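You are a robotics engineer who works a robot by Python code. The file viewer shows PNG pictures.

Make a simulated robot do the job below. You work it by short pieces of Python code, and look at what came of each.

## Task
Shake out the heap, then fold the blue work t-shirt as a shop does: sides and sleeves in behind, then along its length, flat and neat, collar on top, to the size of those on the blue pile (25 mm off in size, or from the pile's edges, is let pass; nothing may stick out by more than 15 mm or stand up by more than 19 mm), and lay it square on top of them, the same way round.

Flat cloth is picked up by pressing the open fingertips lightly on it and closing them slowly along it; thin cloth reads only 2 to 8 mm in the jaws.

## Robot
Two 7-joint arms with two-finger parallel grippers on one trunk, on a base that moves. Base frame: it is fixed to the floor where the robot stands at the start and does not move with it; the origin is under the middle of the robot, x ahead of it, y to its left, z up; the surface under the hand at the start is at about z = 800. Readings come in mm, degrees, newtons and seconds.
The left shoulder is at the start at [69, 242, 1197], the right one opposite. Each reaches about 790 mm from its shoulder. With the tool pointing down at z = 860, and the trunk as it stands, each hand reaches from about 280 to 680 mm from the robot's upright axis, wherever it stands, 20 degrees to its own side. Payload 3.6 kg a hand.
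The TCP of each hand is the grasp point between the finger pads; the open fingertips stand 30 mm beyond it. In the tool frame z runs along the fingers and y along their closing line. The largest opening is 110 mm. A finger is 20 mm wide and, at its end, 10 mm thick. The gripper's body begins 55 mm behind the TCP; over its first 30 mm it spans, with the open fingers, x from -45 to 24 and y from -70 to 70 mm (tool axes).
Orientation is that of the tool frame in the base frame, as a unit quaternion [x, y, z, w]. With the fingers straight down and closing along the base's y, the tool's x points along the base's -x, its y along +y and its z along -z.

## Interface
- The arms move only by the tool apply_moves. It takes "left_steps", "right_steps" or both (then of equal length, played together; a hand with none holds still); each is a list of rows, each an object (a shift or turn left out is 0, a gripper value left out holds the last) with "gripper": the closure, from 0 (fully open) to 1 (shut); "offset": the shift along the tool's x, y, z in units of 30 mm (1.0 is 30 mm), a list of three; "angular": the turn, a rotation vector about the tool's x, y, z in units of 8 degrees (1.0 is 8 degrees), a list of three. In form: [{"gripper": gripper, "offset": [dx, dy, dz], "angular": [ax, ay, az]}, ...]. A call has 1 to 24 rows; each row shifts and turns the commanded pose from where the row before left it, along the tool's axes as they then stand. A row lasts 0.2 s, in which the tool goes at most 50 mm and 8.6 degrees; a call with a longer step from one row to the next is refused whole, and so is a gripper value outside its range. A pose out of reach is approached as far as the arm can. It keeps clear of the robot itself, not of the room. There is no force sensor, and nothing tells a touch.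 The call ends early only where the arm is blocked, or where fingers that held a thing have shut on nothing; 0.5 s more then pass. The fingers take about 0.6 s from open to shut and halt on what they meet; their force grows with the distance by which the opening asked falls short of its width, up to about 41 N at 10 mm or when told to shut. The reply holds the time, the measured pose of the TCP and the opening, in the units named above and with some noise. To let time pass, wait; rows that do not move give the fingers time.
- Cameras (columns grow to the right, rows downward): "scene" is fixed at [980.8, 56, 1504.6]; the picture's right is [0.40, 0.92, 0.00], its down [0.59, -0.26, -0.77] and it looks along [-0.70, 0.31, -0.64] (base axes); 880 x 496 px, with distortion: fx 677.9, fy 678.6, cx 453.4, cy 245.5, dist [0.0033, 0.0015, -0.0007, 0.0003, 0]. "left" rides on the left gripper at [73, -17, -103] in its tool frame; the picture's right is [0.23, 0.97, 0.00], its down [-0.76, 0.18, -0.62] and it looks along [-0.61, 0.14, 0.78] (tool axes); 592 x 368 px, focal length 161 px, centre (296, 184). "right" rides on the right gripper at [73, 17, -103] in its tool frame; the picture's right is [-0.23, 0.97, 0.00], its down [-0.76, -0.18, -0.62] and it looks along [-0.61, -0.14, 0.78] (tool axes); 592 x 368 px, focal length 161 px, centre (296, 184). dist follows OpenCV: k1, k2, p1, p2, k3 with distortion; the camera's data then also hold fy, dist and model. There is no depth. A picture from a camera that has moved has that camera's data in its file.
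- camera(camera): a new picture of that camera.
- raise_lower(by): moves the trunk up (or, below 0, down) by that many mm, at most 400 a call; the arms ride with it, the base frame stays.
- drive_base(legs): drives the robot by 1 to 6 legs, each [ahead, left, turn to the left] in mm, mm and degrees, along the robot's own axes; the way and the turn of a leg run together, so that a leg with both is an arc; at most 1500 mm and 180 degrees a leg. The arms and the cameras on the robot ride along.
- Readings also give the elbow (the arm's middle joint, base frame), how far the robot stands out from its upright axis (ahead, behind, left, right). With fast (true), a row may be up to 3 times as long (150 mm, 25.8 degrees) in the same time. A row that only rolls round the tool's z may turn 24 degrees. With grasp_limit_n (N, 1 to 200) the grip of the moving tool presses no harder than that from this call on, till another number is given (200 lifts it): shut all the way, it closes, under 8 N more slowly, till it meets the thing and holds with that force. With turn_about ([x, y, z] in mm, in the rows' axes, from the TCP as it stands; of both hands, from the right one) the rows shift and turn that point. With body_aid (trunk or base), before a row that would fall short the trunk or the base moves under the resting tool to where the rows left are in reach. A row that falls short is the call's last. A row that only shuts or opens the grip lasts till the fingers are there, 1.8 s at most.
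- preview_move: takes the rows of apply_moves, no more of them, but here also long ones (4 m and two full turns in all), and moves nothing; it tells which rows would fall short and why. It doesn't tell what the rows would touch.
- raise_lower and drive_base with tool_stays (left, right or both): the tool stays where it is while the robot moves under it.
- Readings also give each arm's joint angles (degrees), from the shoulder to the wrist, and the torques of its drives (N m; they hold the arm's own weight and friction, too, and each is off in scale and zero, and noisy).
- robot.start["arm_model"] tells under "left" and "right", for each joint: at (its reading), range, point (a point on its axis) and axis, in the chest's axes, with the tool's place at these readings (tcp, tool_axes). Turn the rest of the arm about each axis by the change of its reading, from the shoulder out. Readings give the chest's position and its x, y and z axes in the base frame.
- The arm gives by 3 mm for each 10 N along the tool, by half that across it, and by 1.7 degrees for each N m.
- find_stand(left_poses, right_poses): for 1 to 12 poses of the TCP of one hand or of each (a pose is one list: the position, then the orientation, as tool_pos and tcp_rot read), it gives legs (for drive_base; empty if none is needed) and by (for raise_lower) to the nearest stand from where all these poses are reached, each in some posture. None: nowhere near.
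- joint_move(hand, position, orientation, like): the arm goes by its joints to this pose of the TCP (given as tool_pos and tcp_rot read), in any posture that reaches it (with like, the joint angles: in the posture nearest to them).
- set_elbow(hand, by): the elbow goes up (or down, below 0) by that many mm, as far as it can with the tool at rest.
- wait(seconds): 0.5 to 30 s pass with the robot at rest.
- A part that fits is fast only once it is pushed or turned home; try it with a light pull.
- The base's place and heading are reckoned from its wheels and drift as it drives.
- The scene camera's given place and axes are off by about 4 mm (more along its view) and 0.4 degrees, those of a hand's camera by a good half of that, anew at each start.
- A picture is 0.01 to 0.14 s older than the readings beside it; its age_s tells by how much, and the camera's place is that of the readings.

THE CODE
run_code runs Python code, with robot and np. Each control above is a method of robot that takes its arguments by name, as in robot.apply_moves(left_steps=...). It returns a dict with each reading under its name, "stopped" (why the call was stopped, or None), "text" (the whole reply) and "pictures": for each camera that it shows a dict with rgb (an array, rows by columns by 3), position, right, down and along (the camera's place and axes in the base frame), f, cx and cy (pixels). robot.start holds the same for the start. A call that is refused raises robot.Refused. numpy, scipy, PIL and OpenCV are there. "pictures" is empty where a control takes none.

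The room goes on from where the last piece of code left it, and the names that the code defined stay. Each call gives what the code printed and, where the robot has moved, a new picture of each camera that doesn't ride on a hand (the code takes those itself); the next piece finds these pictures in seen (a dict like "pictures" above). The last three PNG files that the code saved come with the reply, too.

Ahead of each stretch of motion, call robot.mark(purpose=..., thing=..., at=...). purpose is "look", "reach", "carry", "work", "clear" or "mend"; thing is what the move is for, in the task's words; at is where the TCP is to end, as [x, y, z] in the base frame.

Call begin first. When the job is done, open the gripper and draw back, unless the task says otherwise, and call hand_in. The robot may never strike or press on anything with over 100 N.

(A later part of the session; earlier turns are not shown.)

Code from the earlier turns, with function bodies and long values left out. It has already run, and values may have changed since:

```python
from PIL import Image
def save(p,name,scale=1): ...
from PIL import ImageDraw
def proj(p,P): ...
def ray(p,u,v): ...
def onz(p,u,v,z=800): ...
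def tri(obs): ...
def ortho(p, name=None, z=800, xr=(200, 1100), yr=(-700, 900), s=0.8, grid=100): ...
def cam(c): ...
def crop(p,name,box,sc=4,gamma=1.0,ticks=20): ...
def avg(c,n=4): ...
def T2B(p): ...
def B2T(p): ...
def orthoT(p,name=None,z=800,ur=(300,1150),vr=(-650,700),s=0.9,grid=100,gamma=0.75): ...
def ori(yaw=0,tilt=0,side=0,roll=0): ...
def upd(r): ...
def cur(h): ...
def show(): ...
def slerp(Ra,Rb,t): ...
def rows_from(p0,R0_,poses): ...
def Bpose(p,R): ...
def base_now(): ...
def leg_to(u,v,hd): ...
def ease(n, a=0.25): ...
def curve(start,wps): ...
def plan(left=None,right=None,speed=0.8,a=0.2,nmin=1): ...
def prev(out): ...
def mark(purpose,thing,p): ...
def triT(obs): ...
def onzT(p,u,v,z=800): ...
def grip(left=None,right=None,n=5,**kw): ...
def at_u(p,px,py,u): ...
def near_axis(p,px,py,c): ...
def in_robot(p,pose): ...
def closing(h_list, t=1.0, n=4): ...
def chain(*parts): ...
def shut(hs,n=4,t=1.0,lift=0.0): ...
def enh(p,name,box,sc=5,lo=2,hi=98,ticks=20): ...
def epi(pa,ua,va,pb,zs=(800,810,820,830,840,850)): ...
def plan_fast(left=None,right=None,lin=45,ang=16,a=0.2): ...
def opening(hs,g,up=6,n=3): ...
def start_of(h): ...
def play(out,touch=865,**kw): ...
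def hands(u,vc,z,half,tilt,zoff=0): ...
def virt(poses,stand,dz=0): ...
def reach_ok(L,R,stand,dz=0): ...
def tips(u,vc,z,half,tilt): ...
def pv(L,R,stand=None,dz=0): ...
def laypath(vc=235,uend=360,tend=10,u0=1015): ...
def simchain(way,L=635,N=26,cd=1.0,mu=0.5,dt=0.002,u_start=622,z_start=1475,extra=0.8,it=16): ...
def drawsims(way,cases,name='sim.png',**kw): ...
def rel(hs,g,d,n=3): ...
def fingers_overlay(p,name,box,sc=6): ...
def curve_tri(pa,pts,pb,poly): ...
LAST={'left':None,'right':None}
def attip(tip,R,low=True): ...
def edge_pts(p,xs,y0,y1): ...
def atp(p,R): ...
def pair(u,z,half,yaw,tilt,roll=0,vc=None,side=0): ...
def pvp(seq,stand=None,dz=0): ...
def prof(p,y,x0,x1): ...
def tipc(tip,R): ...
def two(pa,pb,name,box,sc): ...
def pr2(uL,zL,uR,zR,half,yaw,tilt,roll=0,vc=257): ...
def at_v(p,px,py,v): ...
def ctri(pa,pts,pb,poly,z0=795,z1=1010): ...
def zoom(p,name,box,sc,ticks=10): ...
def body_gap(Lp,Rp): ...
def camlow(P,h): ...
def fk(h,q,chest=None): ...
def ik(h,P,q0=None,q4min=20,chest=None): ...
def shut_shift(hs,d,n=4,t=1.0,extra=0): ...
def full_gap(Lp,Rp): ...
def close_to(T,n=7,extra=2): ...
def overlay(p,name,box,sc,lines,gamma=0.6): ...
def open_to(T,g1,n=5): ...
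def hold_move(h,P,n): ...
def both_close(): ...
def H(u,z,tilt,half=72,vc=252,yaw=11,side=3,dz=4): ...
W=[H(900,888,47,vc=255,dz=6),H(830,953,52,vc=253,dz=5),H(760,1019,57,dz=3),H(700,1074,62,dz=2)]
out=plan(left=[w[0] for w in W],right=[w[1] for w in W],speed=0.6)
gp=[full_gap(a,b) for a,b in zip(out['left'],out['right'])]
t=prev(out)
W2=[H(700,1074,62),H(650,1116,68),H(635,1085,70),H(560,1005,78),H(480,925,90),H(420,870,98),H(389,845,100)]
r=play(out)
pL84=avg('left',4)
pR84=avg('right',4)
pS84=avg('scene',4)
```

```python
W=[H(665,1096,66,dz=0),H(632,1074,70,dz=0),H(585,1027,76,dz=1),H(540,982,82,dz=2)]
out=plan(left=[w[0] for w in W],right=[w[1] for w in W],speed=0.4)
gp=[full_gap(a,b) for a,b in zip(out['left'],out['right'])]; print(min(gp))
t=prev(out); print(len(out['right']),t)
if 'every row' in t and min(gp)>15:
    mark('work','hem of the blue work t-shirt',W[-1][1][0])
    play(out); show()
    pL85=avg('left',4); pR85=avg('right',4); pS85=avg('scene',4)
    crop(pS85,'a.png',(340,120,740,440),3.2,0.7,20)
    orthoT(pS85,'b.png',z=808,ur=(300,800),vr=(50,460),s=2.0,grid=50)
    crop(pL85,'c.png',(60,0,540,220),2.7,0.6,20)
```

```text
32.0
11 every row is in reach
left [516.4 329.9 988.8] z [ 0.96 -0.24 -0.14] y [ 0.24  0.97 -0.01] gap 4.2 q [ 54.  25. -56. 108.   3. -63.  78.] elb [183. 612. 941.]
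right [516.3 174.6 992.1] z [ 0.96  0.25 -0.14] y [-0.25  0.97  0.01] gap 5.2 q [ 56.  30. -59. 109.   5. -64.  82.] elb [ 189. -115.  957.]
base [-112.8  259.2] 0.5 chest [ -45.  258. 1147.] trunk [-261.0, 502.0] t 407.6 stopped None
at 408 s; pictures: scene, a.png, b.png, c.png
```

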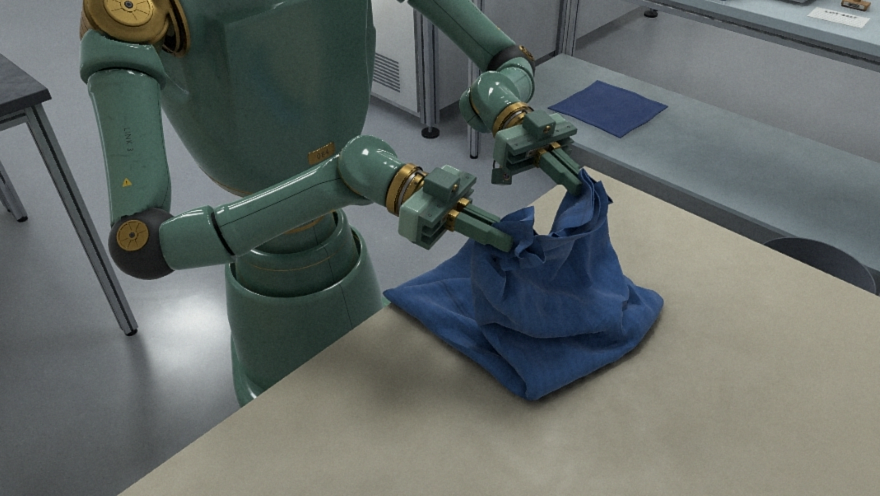

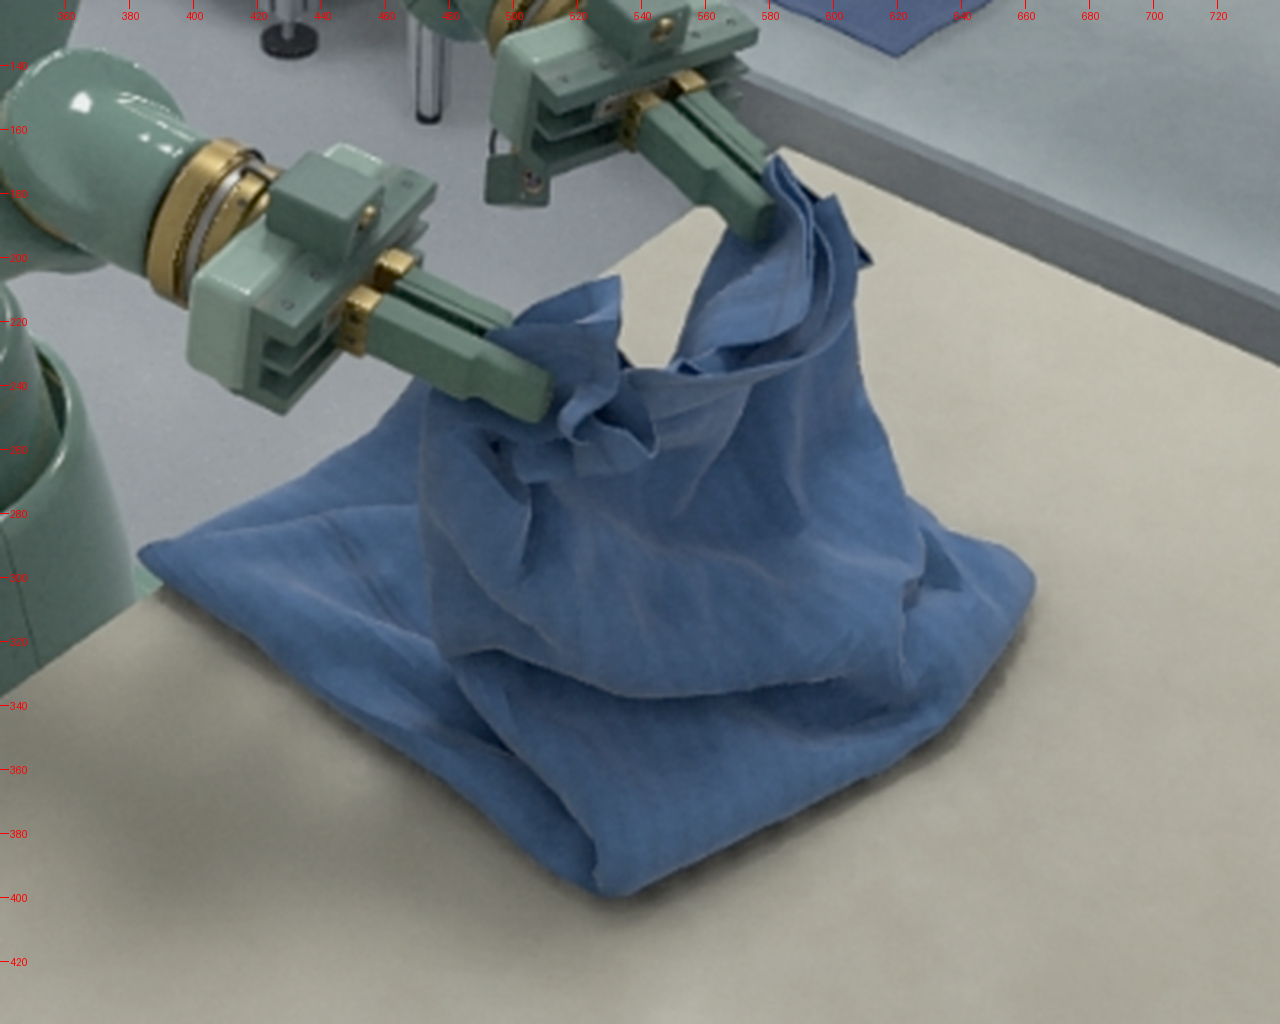

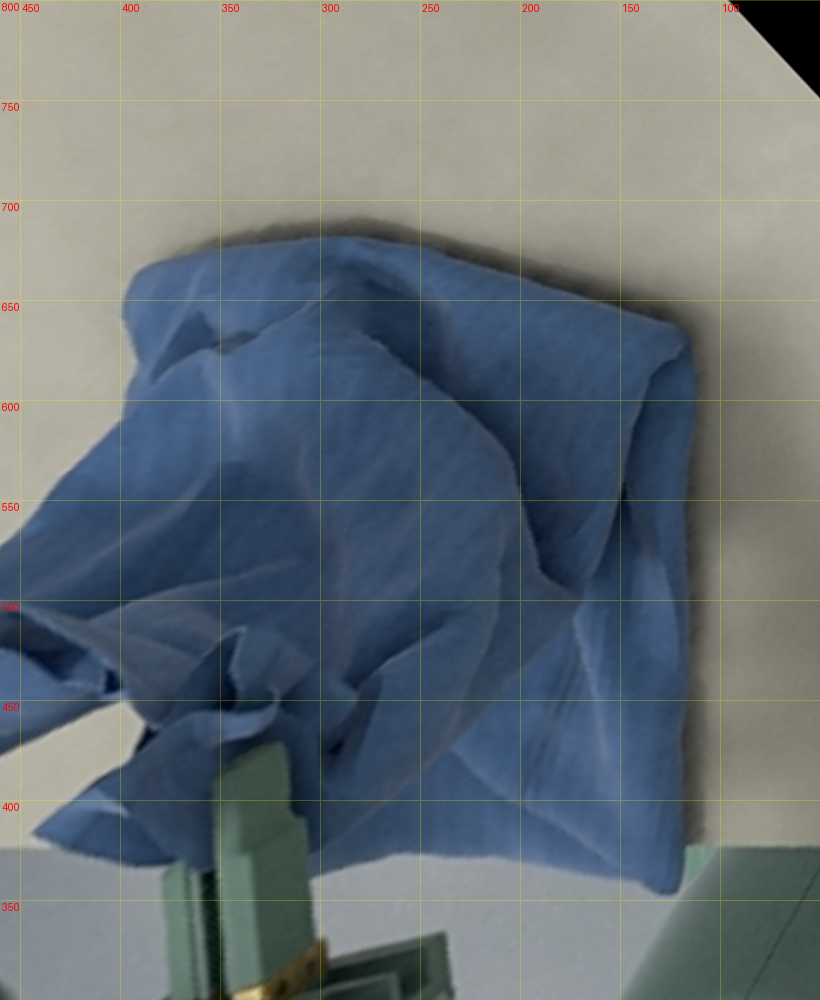

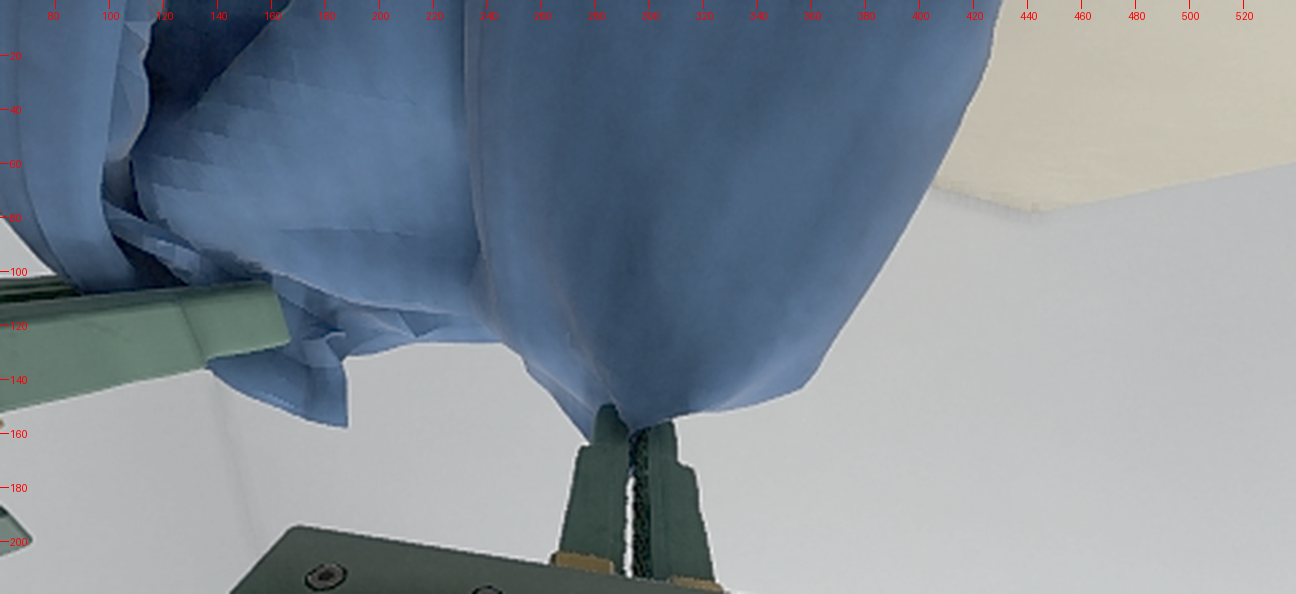

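```python
W=[H(490,942,95,vc=250,dz=3),H(440,900,110,vc=249,dz=3),H(400,870,122,vc=249,dz=3),H(386,860,128,vc=249,dz=3)]
out=plan(left=[w[0] for w in W],right=[w[1] for w in W],speed=0.45)
gp=[full_gap(a,b) for a,b in zip(out['left'],out['right'])]; print(min(gp))
def clear_table(P,h):
    p,R=P[0],P[1]; s=-17 if h=='left' else 17
    g=[[x,y,z] for x in(-45,24) for y in(-70,0,70) for z in(-55,-85)]+[[73+a,s+b,-103+c] for a in(-17,17) for b in(-17,17) for c in(-17,17)]+[[10,y,z] for y in(-14,14) for z in range(-55,31,10)]
    Q=p+np.array(g,float)@R.T
    d=np.where((Q[:,0]>350)&(Q[:,2]<818),-1,np.hypot(np.maximum(350-Q[:,0],0),np.maximum(Q[:,2]-818,0))); return round(float(d.min()))
print([clear_table(a,'left') for a in out['left']],[clear_table(a,'right') for a in out['right']])
t=prev(out); print(len(out['right']),t)
```

```text
36.0
[88, 72, 49, 23, 2, -1, -1, -1, -1, -1, -1, -1] [92, 76, 53, 27, 2, -1, -1, -1, -1, -1, -1, -1]
12 every row is in reach
at 408 s; pictures: scene
```

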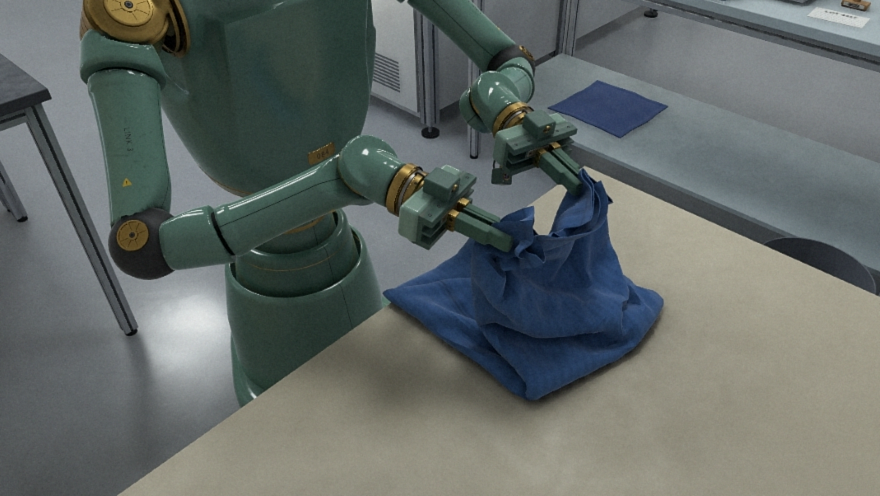

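```python
def clr(P,h,ue=362,zt=803):
    p,R=P[0],P[1]; s=-17 if h=='left' else 17
    parts={'body':[[x,y,z] for x in(-45,24) for y in np.linspace(-70,70,8) for z in(-55,-70,-85)],'cam':[[73+a,s+b,-103+c] for a in(-17,17) for b in(-17,17) for c in(-17,17)],'fing':[[10,y,z] for y in(-14,14) for z in range(-55,31,5)]}
    o={}
    for k,g in parts.items():
        Q=p+np.array(g,float)@R.T
        over=(Q[:,1]>115)&(Q[:,1]<392); U=np.where(over,350,ue); Z=np.where(over,818,zt)
        d=np.where((Q[:,0]>U)&(Q[:,2]<Z),-np.minimum(Q[:,0]-U,Z-Q[:,2]),np.hypot(np.maximum(U-Q[:,0],0),np.maximum(Q[:,2]-Z,0))); o[k]=round(float(d.min()))
    return o
for u,z,t in[(490,942,84),(440,900,86),(410,880,95),(392,870,110),(386,865,120),(380,865,120),(380,870,128),(372,865,128),(372,870,135),(386,850,105),(386,855,112)]:
    print((u,z,t),clr(H(u,z,t,vc=249,yaw=8)[0],'left'),full_gap(*H(u,z,t,vc=249,yaw=8)))
```

```text
(490, 942, 84) {'body': 112, 'cam': 50, 'fing': 117} 36.0
(440, 900, 86) {'body': 67, 'cam': 25, 'fing': 76} 36.0
(410, 880, 95) {'body': 36, 'cam': 41, 'fing': 50} 37.0
(392, 870, 110) {'body': 17, 'cam': 31, 'fing': 28} 34.0
(386, 865, 120) {'body': 13, 'cam': 16, 'fing': 15} 31.0
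(380, 865, 120) {'body': 19, 'cam': 22, 'fing': 18} 31.0
(380, 870, 128) {'body': 11, 'cam': 3, 'fing': 15} 29.0
(372, 865, 128) {'body': 19, 'cam': 11, 'fing': 16} 29.0
(372, 870, 135) {'body': 11, 'cam': -5, 'fing': 13} 27.0
(386, 850, 105) {'body': 25, 'cam': 47, 'fing': 15} 35.0
(386, 855, 112) {'body': 20, 'cam': 33, 'fing': 14} 34.0
at 408 s; pictures: none, as the robot has not moved
```

```python
W=[H(490,944,84,vc=251,dz=3,yaw=10),H(440,903,86,vc=250,dz=3,yaw=9),H(410,882,95,vc=249,dz=3,yaw=8),H(391,870,109,vc=249,dz=3,yaw=8),H(381,864,120,vc=249,dz=3,yaw=8)]
out=plan(left=[w[0] for w in W],right=[w[1] for w in W],speed=0.45)
gp=[full_gap(a,b) for a,b in zip(out['left'],out['right'])]; c=[min(clr(a,h).values()) for h in out for a in out[h]]; print(min(gp),min(c))
t=prev(out); print(len(out['right']),t)
if 'every row' in t and min(gp)>15 and min(c)>12:
    mark('work','hem of the blue work t-shirt',W[-1][1][0])
    play(out); show()
    pL86=avg('left',4); pR86=avg('right',4); pS86=avg('scene',4)
    crop(pS86,'a.png',(320,170,700,430),3.4,0.7,20)
    orthoT(pS86,'b.png',z=815,ur=(280,720),vr=(50,460),s=2.2,grid=50)
```

```text
31.0 17
15 every row is in reach
left [357.9 325.5 855.8] z [ 0.85 -0.18  0.5 ] y [0.19 0.98 0.03] gap 4.2 q [ 26.  23. -69.  90. -88. -78. 145.] elb [ 60. 595. 860.]
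right [358.2 172.8 857.4] z [0.85 0.17 0.5 ] y [-0.17  0.98 -0.03] gap 5.2 q [ 27.  26. -70.  92. -84. -81. 146.] elb [ 66. -96. 867.]
base [-112.8  259.2] 0.5 chest [ -46.  258. 1148.] trunk [-261.0, 502.0] t 411.3 stopped None
at 412 s; pictures: scene, a.png, b.png
```

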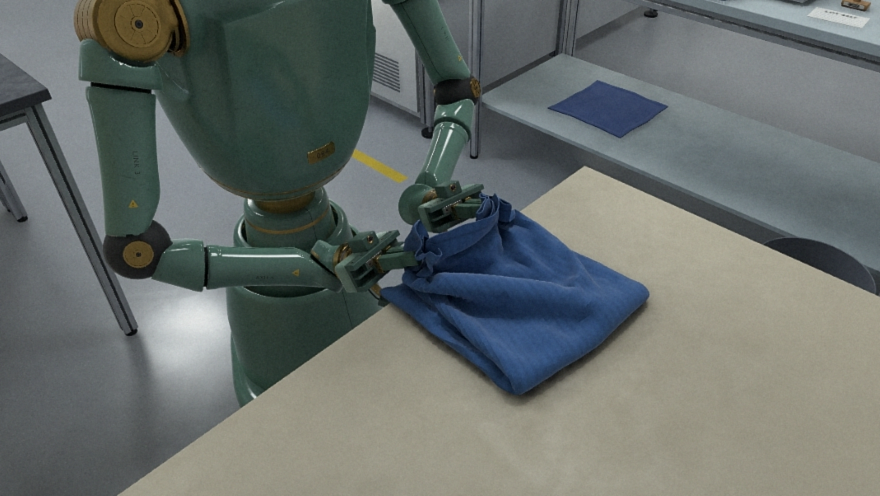

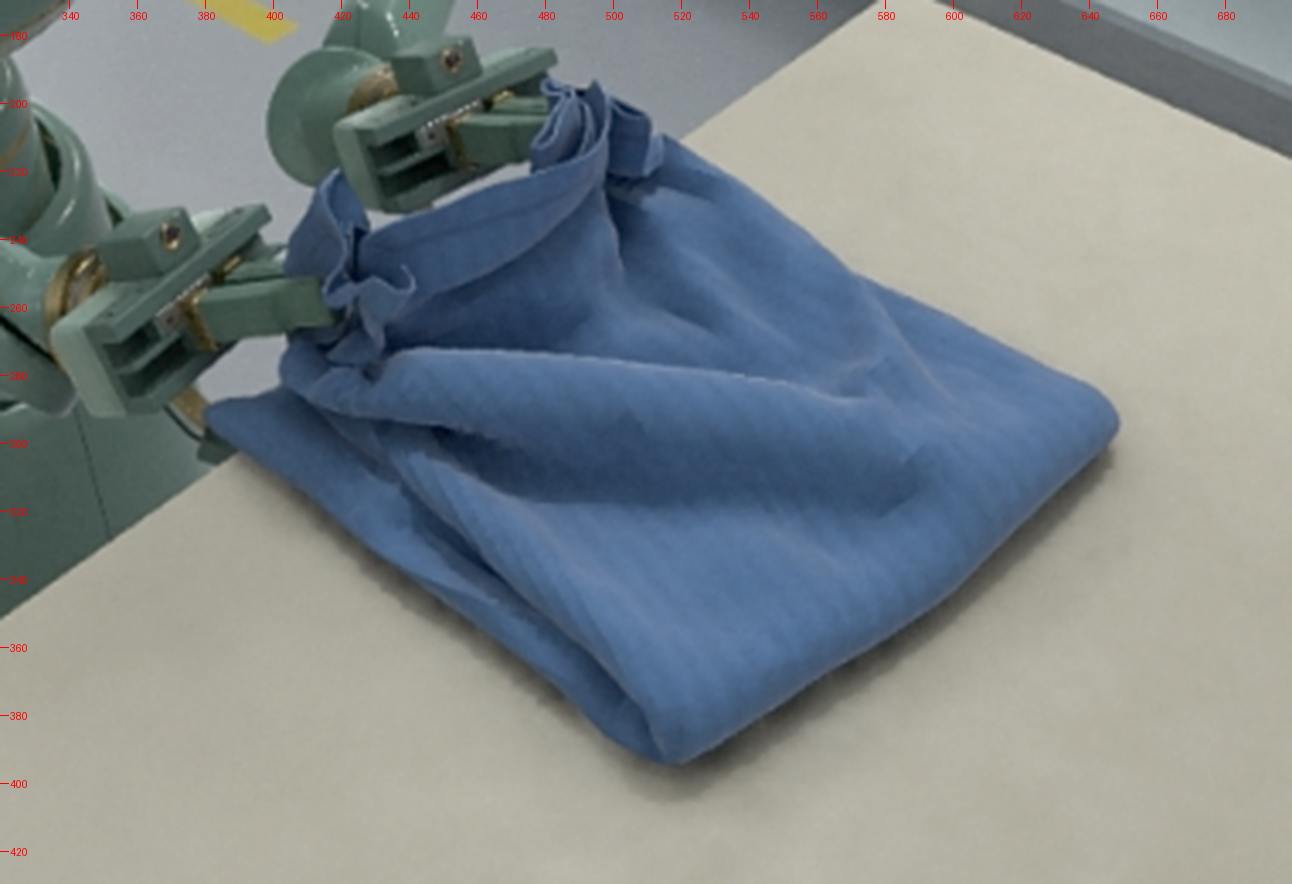

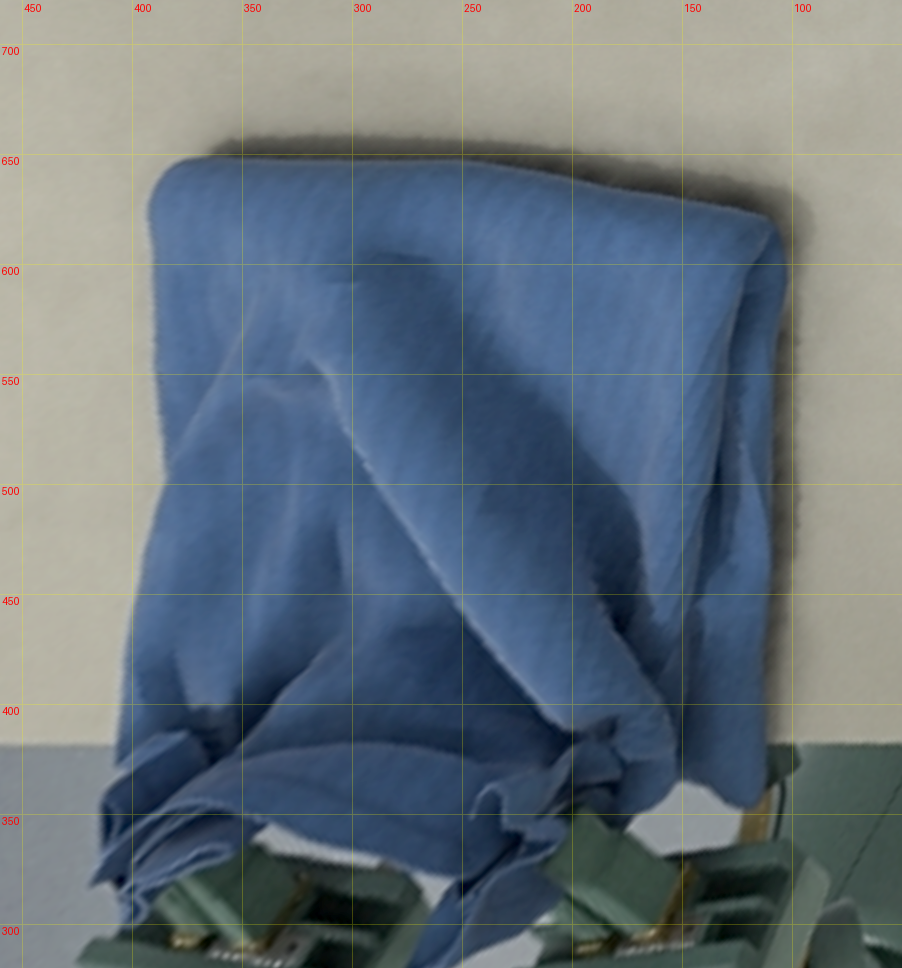

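```python
def HG(u,z,t,g,**k):
    a,b=H(u,z,t,**k); return (*a,g),(*b,g)
g=1-44/110
W1=[HG(378,860,120,g,vc=249,dz=3,yaw=8,half=76),HG(372,856,120,g,vc=249,dz=3,yaw=8,half=82),HG(362,850,119,g,vc=249,dz=3,yaw=8,half=88)]
W2=[HG(335,842,114,g,vc=249,dz=3,yaw=6,half=92),HG(305,852,98,g,vc=249,dz=3,yaw=3,half=98,side=0),HG(305,890,70,g,vc=249,dz=3,yaw=0,half=105,side=0)]
out=chain(lambda:{'left':[w[0] for w in W1],'right':[w[1] for w in W1]},lambda:plan(left=[w[0] for w in W2],right=[w[1] for w in W2],speed=0.7))
gp=[full_gap(a,b) for a,b in zip(out['left'],out['right'])]; c=[min(clr(a,h).values()) for h in out for a in out[h]]; print(min(gp),min(c))
t=prev(out); print(len(out['right']),t)
if 'every row' in t and min(gp)>15 and min(c)>10:
    mark('clear','hem of the blue work t-shirt',W2[-1][1][0])
    play(out); show()
    pL87=avg('left',4); pR87=avg('right',4); pS87=avg('scene',4)
    crop(pS87,'a.png',(320,170,700,430),3.4,0.7,20)
    orthoT(pS87,'b.png',z=820,ur=(280,720),vr=(50,460),s=2.2,grid=50)
    two(pL87,pR87,'c.png') if False else crop(pL87,'c.png',(60,0,540,220),2.7,0.6,20)
```

```text
39.0 15
12 left hand would fall short: row 10, 11, 12 (row 10: the arm would meet the robot's body; short by 5.0 mm and 3.0 degrees; the last pose is in reach with the trunk moved by 50.0 mm; with body_aid the robot looks for a place from which the rows are in reach)
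right hand would fall short: row 12 (row 12: the arm would meet the robot's body; short by 4.0 mm and 2.0 degrees; the last pose is in reach with the trunk moved by 50.0 mm; with body_aid the robot looks for a place from which the rows are in reach)
at 412 s; pictures: scene
```

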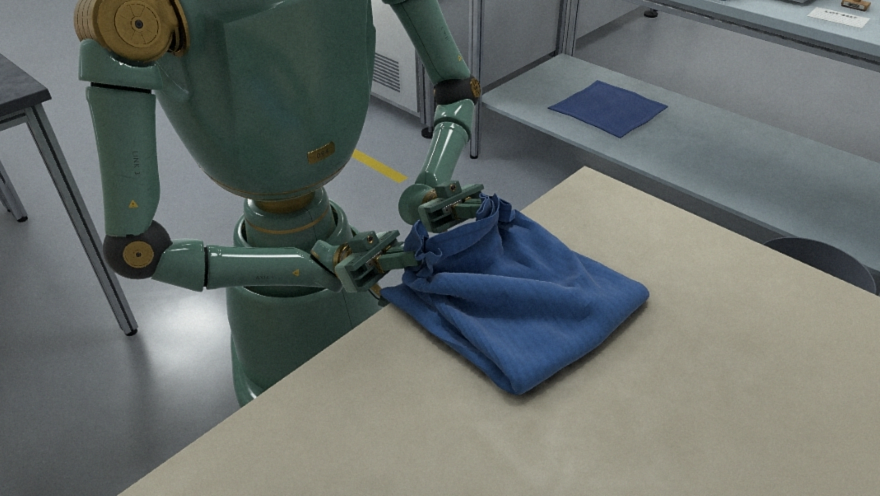

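```python
W2=[HG(338,843,114,g,vc=249,dz=3,yaw=10,half=94),HG(320,848,100,g,vc=249,dz=3,yaw=14,half=106,side=0),HG(325,885,70,g,vc=249,dz=3,yaw=14,half=120,side=0)]
out=chain(lambda:{'left':[w[0] for w in W1],'right':[w[1] for w in W1]},lambda:plan(left=[w[0] for w in W2],right=[w[1] for w in W2],speed=0.8))
gp=[full_gap(a,b) for a,b in zip(out['left'],out['right'])]; c=[min(clr(a,h).values()) for h in out for a in out[h]]; print(min(gp),min(c))
t=prev(out); print(len(out['right']),t)
if 'every row' in t and min(gp)>15 and min(c)>10:
    mark('clear','hem of the blue work t-shirt',W2[-1][1][0])
    play(out); show()
    pL87=avg('left',4); pR87=avg('right',4); pS87=avg('scene',4)
    crop(pS87,'a.png',(320,170,700,430),3.4,0.7,20)
    orthoT(pS87,'b.png',z=820,ur=(280,720),vr=(50,460),s=2.2,grid=50)
    crop(pL87,'c.png',(60,0,540,220),2.7,0.6,20)
```

```text
39.0 15
11 every row is in reach
left [303.5 374.6 898.3] z [ 0.91 -0.22 -0.34] y [0.24 0.97 0.  ] gap 44.1 q [ 20.  39. -57. 142.  -5. -82.  82.] elb [ 29. 679. 894.]
right [304.1 124.5 898.9] z [ 0.92  0.22 -0.34] y [-0.24  0.97 -0.01] gap 44.4 q [ 24.  46. -61. 143.  -5. -82.  89.] elb [  43. -190.  919.]
base [-112.8  259.2] 0.5 chest [ -46.  258. 1148.] trunk [-261.0, 502.0] t 415.2 stopped None
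at 415 s; pictures: scene, a.png, b.png, c.png
```

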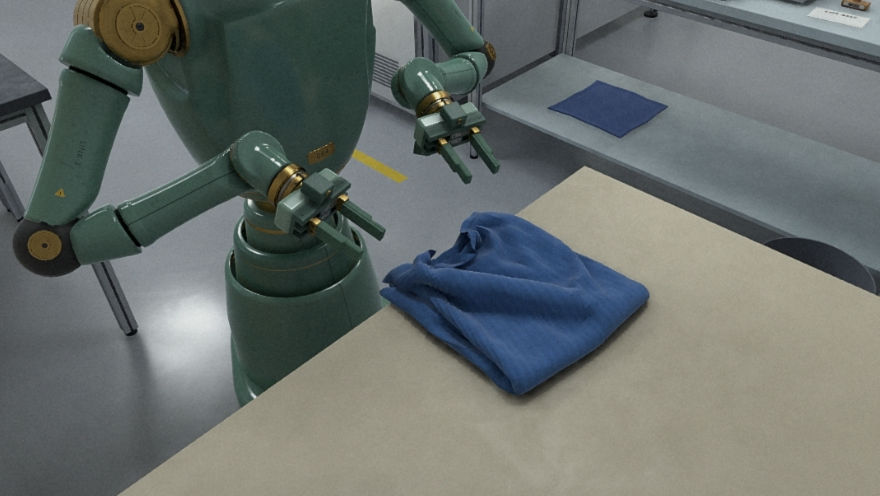

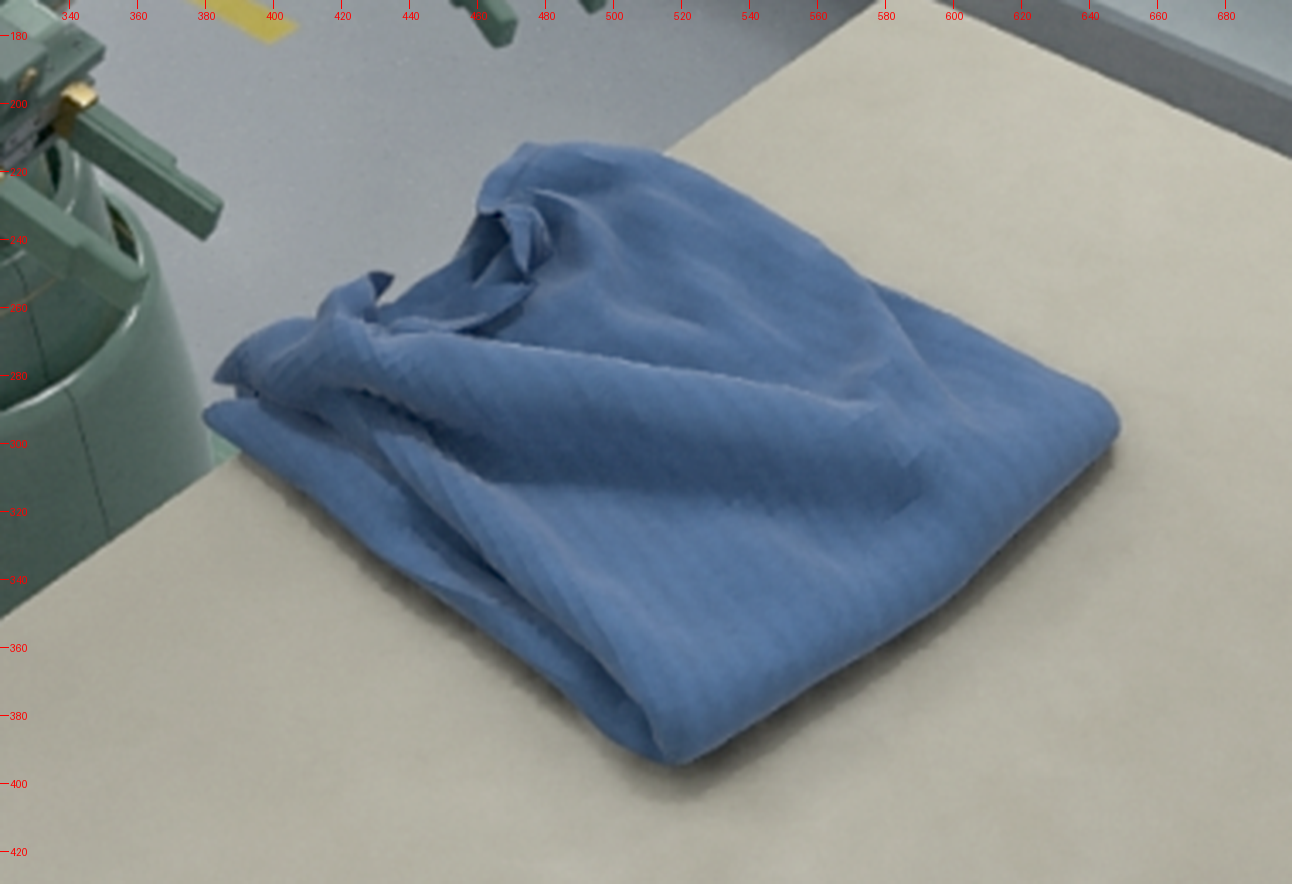

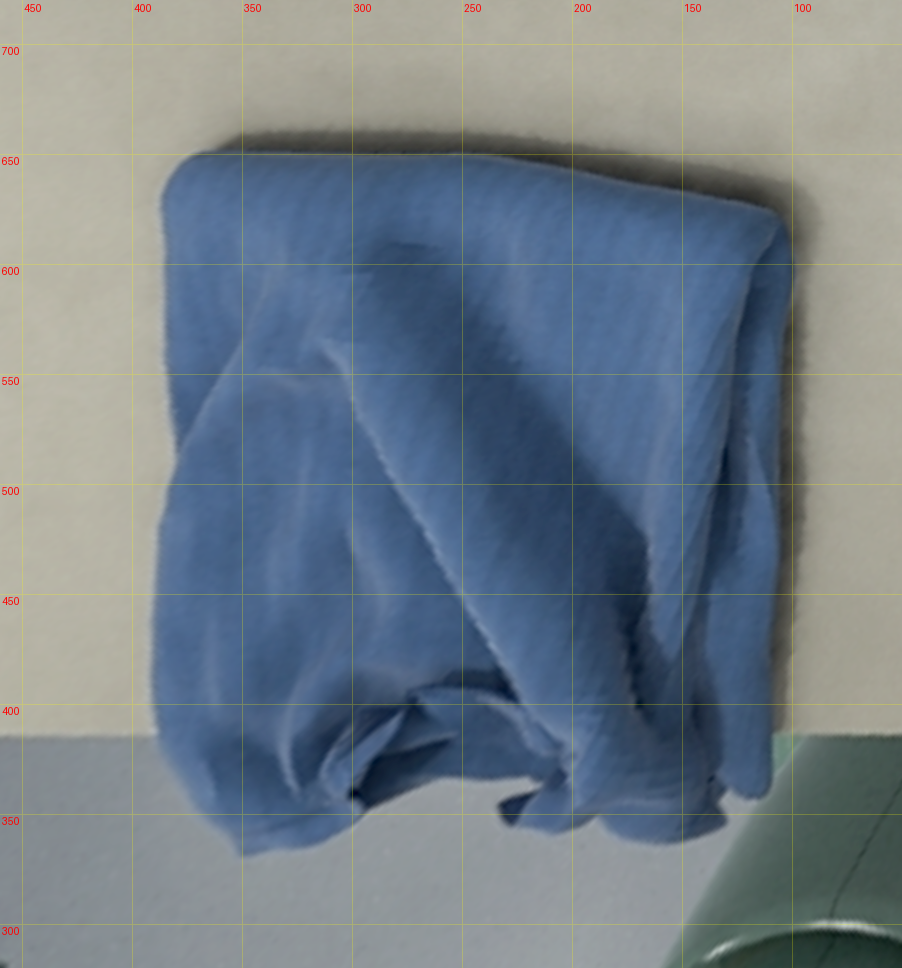

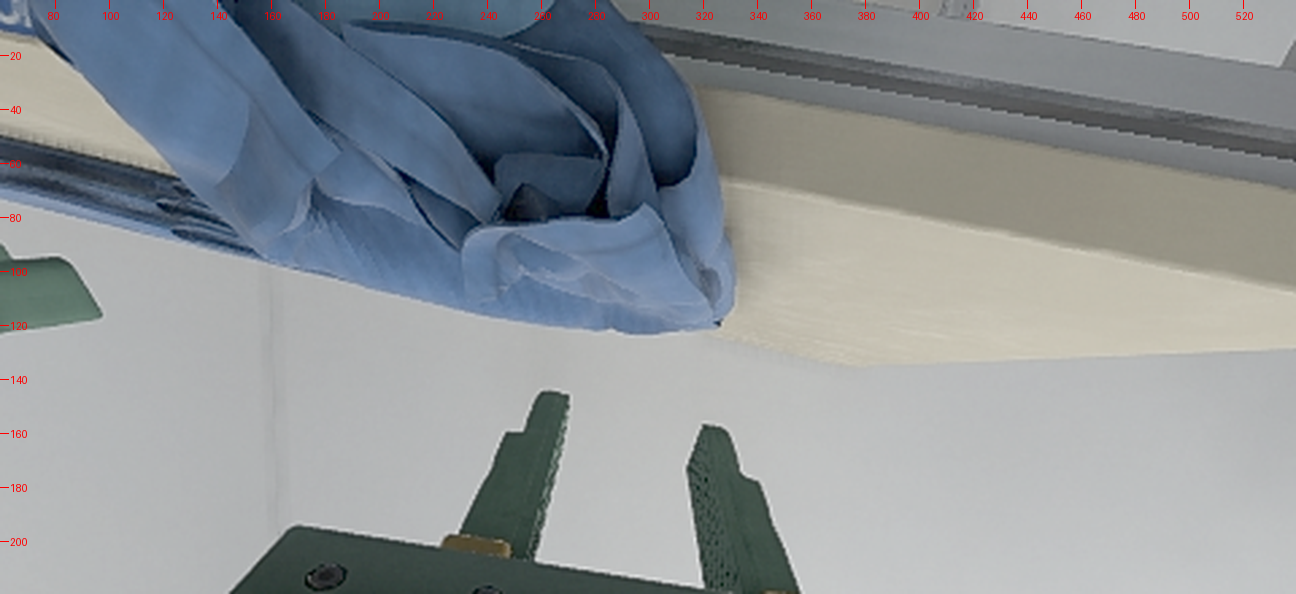

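```python
def up(p,name,box,sc,gamma=0.7):
    a=(255*(p['rgb']/255.)**gamma).astype(np.uint8)
    im=Image.fromarray(a).crop(box); im=im.resize((int(im.width*sc),int(im.height*sc)),Image.LANCZOS).rotate(180); d=ImageDraw.Draw(im)
    for u in range((box[0]//20+1)*20,box[2],20):
        x=im.width-(u-box[0]+.5)*sc; d.line([(x,0),(x,8)],fill=(255,0,0)); d.text((x-8,10),str(u),fill=(255,0,0))
    for v in range((box[1]//20+1)*20,box[3],20):
        y=im.height-(v-box[1]+.5)*sc; d.line([(0,y),(8,y)],fill=(255,0,0)); d.text((10,y-4),str(v),fill=(255,0,0))
    im.save(name)
up(pL87,'a.png',(40,0,360,140),4.2)
up(pR87,'b.png',(240,0,560,140),4.2)
crop(pS87,'c.png',(370,200,540,320),7.5,0.65,10)
```

```text
at 415 s; pictures: a.png, b.png, c.png
```

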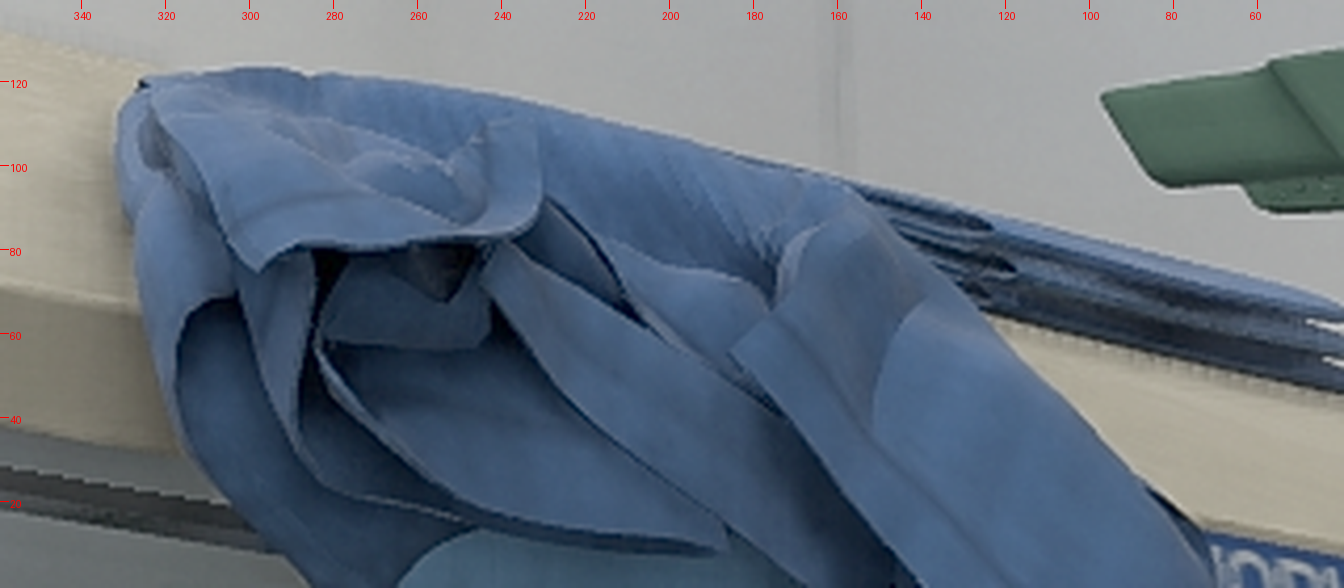

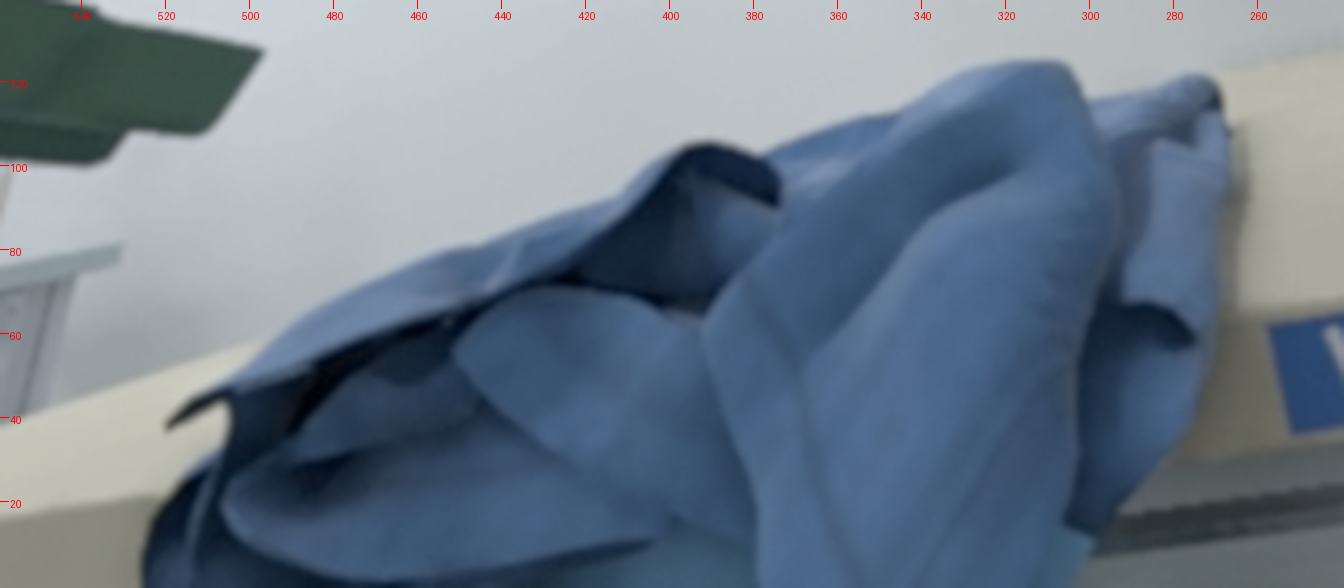

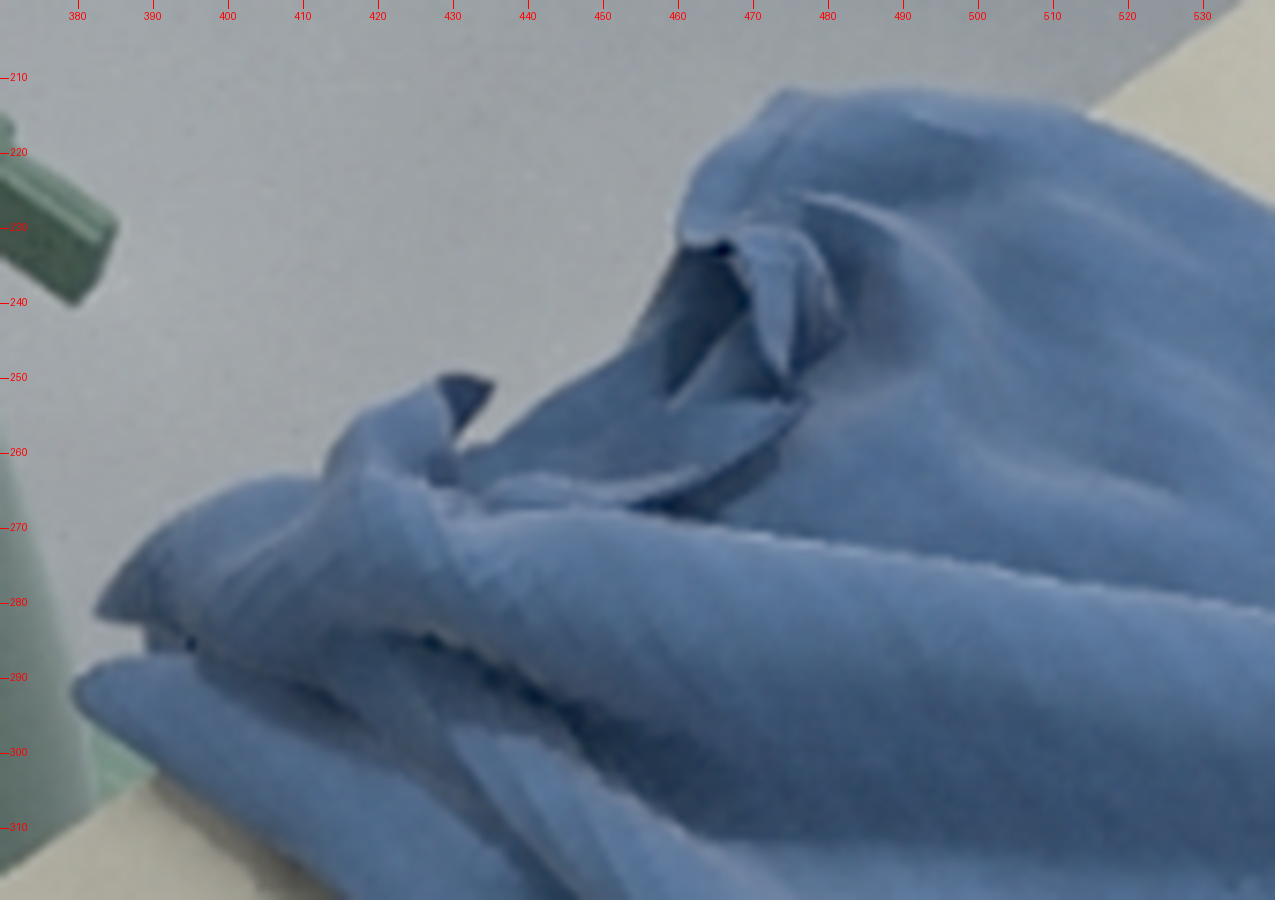

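```python
def T(*o):
    X,e=triT(list(o)); return X.round().tolist(),e.tolist()
print('cams',B2T(pL87['position']).round(),B2T(pR87['position']).round())
print('left hem corner',T((pL87,297,76),(pR87,520,38),(pS87,474,212)))
print('left curl top',T((pL87,231,108),(pR87,374,92),(pS87,475,250)),T((pL87,231,108),(pS87,468,232)))
print('right inner tip',T((pL87,185,55),(pR87,392,60)),T((pL87,185,55),(pS87,435,251)),T((pR87,392,60),(pS87,435,251)),T((pR87,392,60),(pS87,429,250)))
print('right shoulder',T((pR87,276,58),(pS87,380,292)))
print('right bundle top',T((pL87,158,95),(pR87,310,124)),T((pR87,310,124),(pS87,420,263)))
print('ridge',ctri(pS87,[(440,270),(470,270),(500,275),(530,280),(570,288)],pR87,[(310,124),(330,120),(350,113),(375,103)],810,900))
print('left shoulder',T((pL87,316,63),(pR87,510,30)))
def epi(pa,x,y,pb,us):
    o=B2T(pa['position']); d=B2T(ray(pa,x,y)); P=np.array([o+d*(u-o[0])/d[0] for u in us]); return [(p.round().tolist(),proj(pb,T2B(p)).round().tolist()) for p in P]
print(epi(pS87,383,281,pR87,[330,340,350,360,370,380]))
print(epi(pS87,435,251,pR87,[340,360,370,380,390,400]))
```

```text
cams [181. 387. 865.] [183. 111. 866.]
left hem corner ([330.0, 353.0, 823.0], [1.5, 5.6, 5.6])
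left curl top ([409.0, 258.0, 844.0], [10.2, 7.4, 6.0]) ([389.0, 268.0, 855.0], [2.2, 2.2])
right inner tip ([345.0, 240.0, 821.0], [1.5, 1.5]) ([352.0, 235.0, 817.0], [0.8, 0.8]) ([349.0, 240.0, 818.0], [4.4, 4.4]) ([342.0, 234.0, 820.0], [4.6, 4.6])
right shoulder ([344.0, 129.0, 803.0], [4.4, 4.4])
right bundle top ([387.0, 163.0, 860.0], [1.5, 1.5]) ([392.0, 164.0, 861.0], [0.3, 0.3])
ridge [([422.0, 174.0, 860.0], 0.3), ([453.0, 203.0, 860.0], 0.2), ([491.0, 225.0, 860.0], 0.1), ([527.0, 247.0, 858.0], 0.2), ([577.0, 273.0, 857.0], 0.2)]
left shoulder ([341.0, 366.0, 812.0], [4.5, 4.5])
[([330.0, 144.0, 801.0], [290.0, 40.0]), ([340.0, 136.0, 813.0], [282.0, 66.0]), ([350.0, 128.0, 825.0], [276.0, 87.0]), ([360.0, 120.0, 836.0], [271.0, 105.0]), ([370.0, 112.0, 848.0], [266.0, 120.0]), ([380.0, 104.0, 860.0], [262.0, 133.0])]
[([340.0, 247.0, 802.0], [403.0, 30.0]), ([360.0, 227.0, 826.0], [370.0, 74.0]), ([370.0, 218.0, 839.0], [357.0, 91.0]), ([380.0, 208.0, 851.0], [346.0, 106.0]), ([390.0, 198.0, 863.0], [336.0, 120.0]), ([400.0, 188.0, 875.0], [327.0, 131.0])]
at 415 s; pictures: none, as the robot has not moved
```

```python
wl=[atp((345,300,925),ori(-18,22,0))]; wr=[atp((305,120,885),ori(12,42,0))]
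out=plan(left=wl,right=wr,speed=0.7)
gp=[full_gap(a,b) for a,b in zip(out['left'],out['right'])]; print(min(gp))
t=prev(out); print(len(out['right']),t)
if 'every row' in t and min(gp)>15:
    mark('look','hem of the blue work t-shirt',wr[-1][0])
    play(out); show()
    pL88=avg('left',4); pR88=avg('right',4); pS88=avg('scene',4)
    up(pL88,'a.png',(120,0,420,190),4.4)
    up(pR88,'b.png',(220,0,500,170),4.7)
```

```text
65.0
8 right hand would fall short: row 3, 4, 5, 6, 7 (row 3: joint 4 at its end (1 is at the shoulder); short by 3.0 mm and 4.0 degrees; the last pose is in reach with the trunk moved by 50.0 mm; with body_aid the robot looks for a place from which the rows are in reach)
at 415 s; pictures: scene
```

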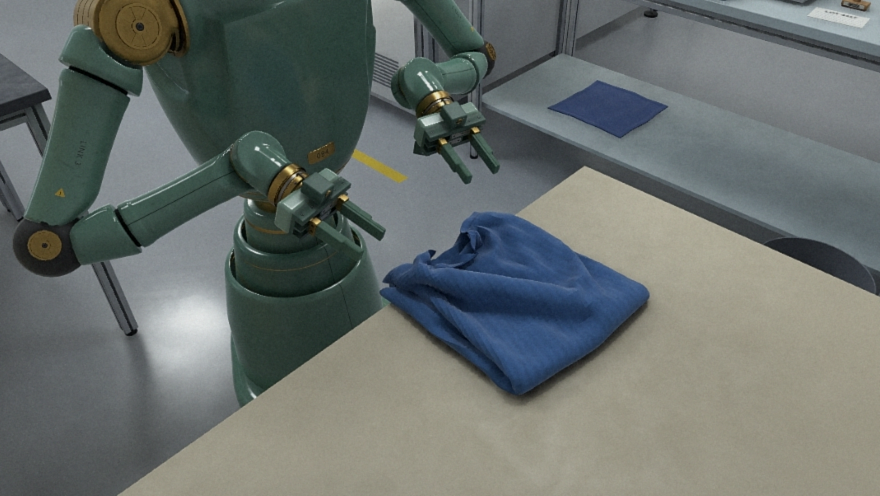

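```python
mark('look','hem of the blue work t-shirt',cur('right')[0]-np.array([70,0,0]))
upd(robot.drive_base(legs=[[-70,0,0]])); LAST['left']=LAST['right']=None
pL88=avg('left',4); pR88=avg('right',4)
wl=[atp((335,315,915),ori(-18,25,0))]
out=plan(left=wl,speed=0.8); t=prev(out); print(t)
if 'every row' in t: play(out)
show(); pL89=avg('left',4); pS88=avg('scene',4)
up(pL88,'a.png',(120,0,360,140),5.5)
up(pR88,'b.png',(240,0,480,140),5.5)
up(pL89,'c.png',(120,0,420,190),4.4)
```

```text
every row is in reach
left [328.  316.4 939.5] z [ 0.4  -0.13 -0.91] y [0.3  0.95 0.  ] gap 44.1 q [  51.    6.  -37.  112.   88. -154.   96.] elb [122. 517. 922.]
right [233.7 124.6 898.9] z [ 0.91  0.22 -0.34] y [-0.24  0.97 -0.01] gap 44.4 q [ 24.  46. -61. 143.  -5. -82.  89.] elb [ -28. -189.  919.]
base [-182.6  257.4] 0.4 chest [-116.  258. 1148.] trunk [-261.0, 502.0] t 418.7 stopped None
at 419 s; pictures: scene, a.png, b.png, c.png
```

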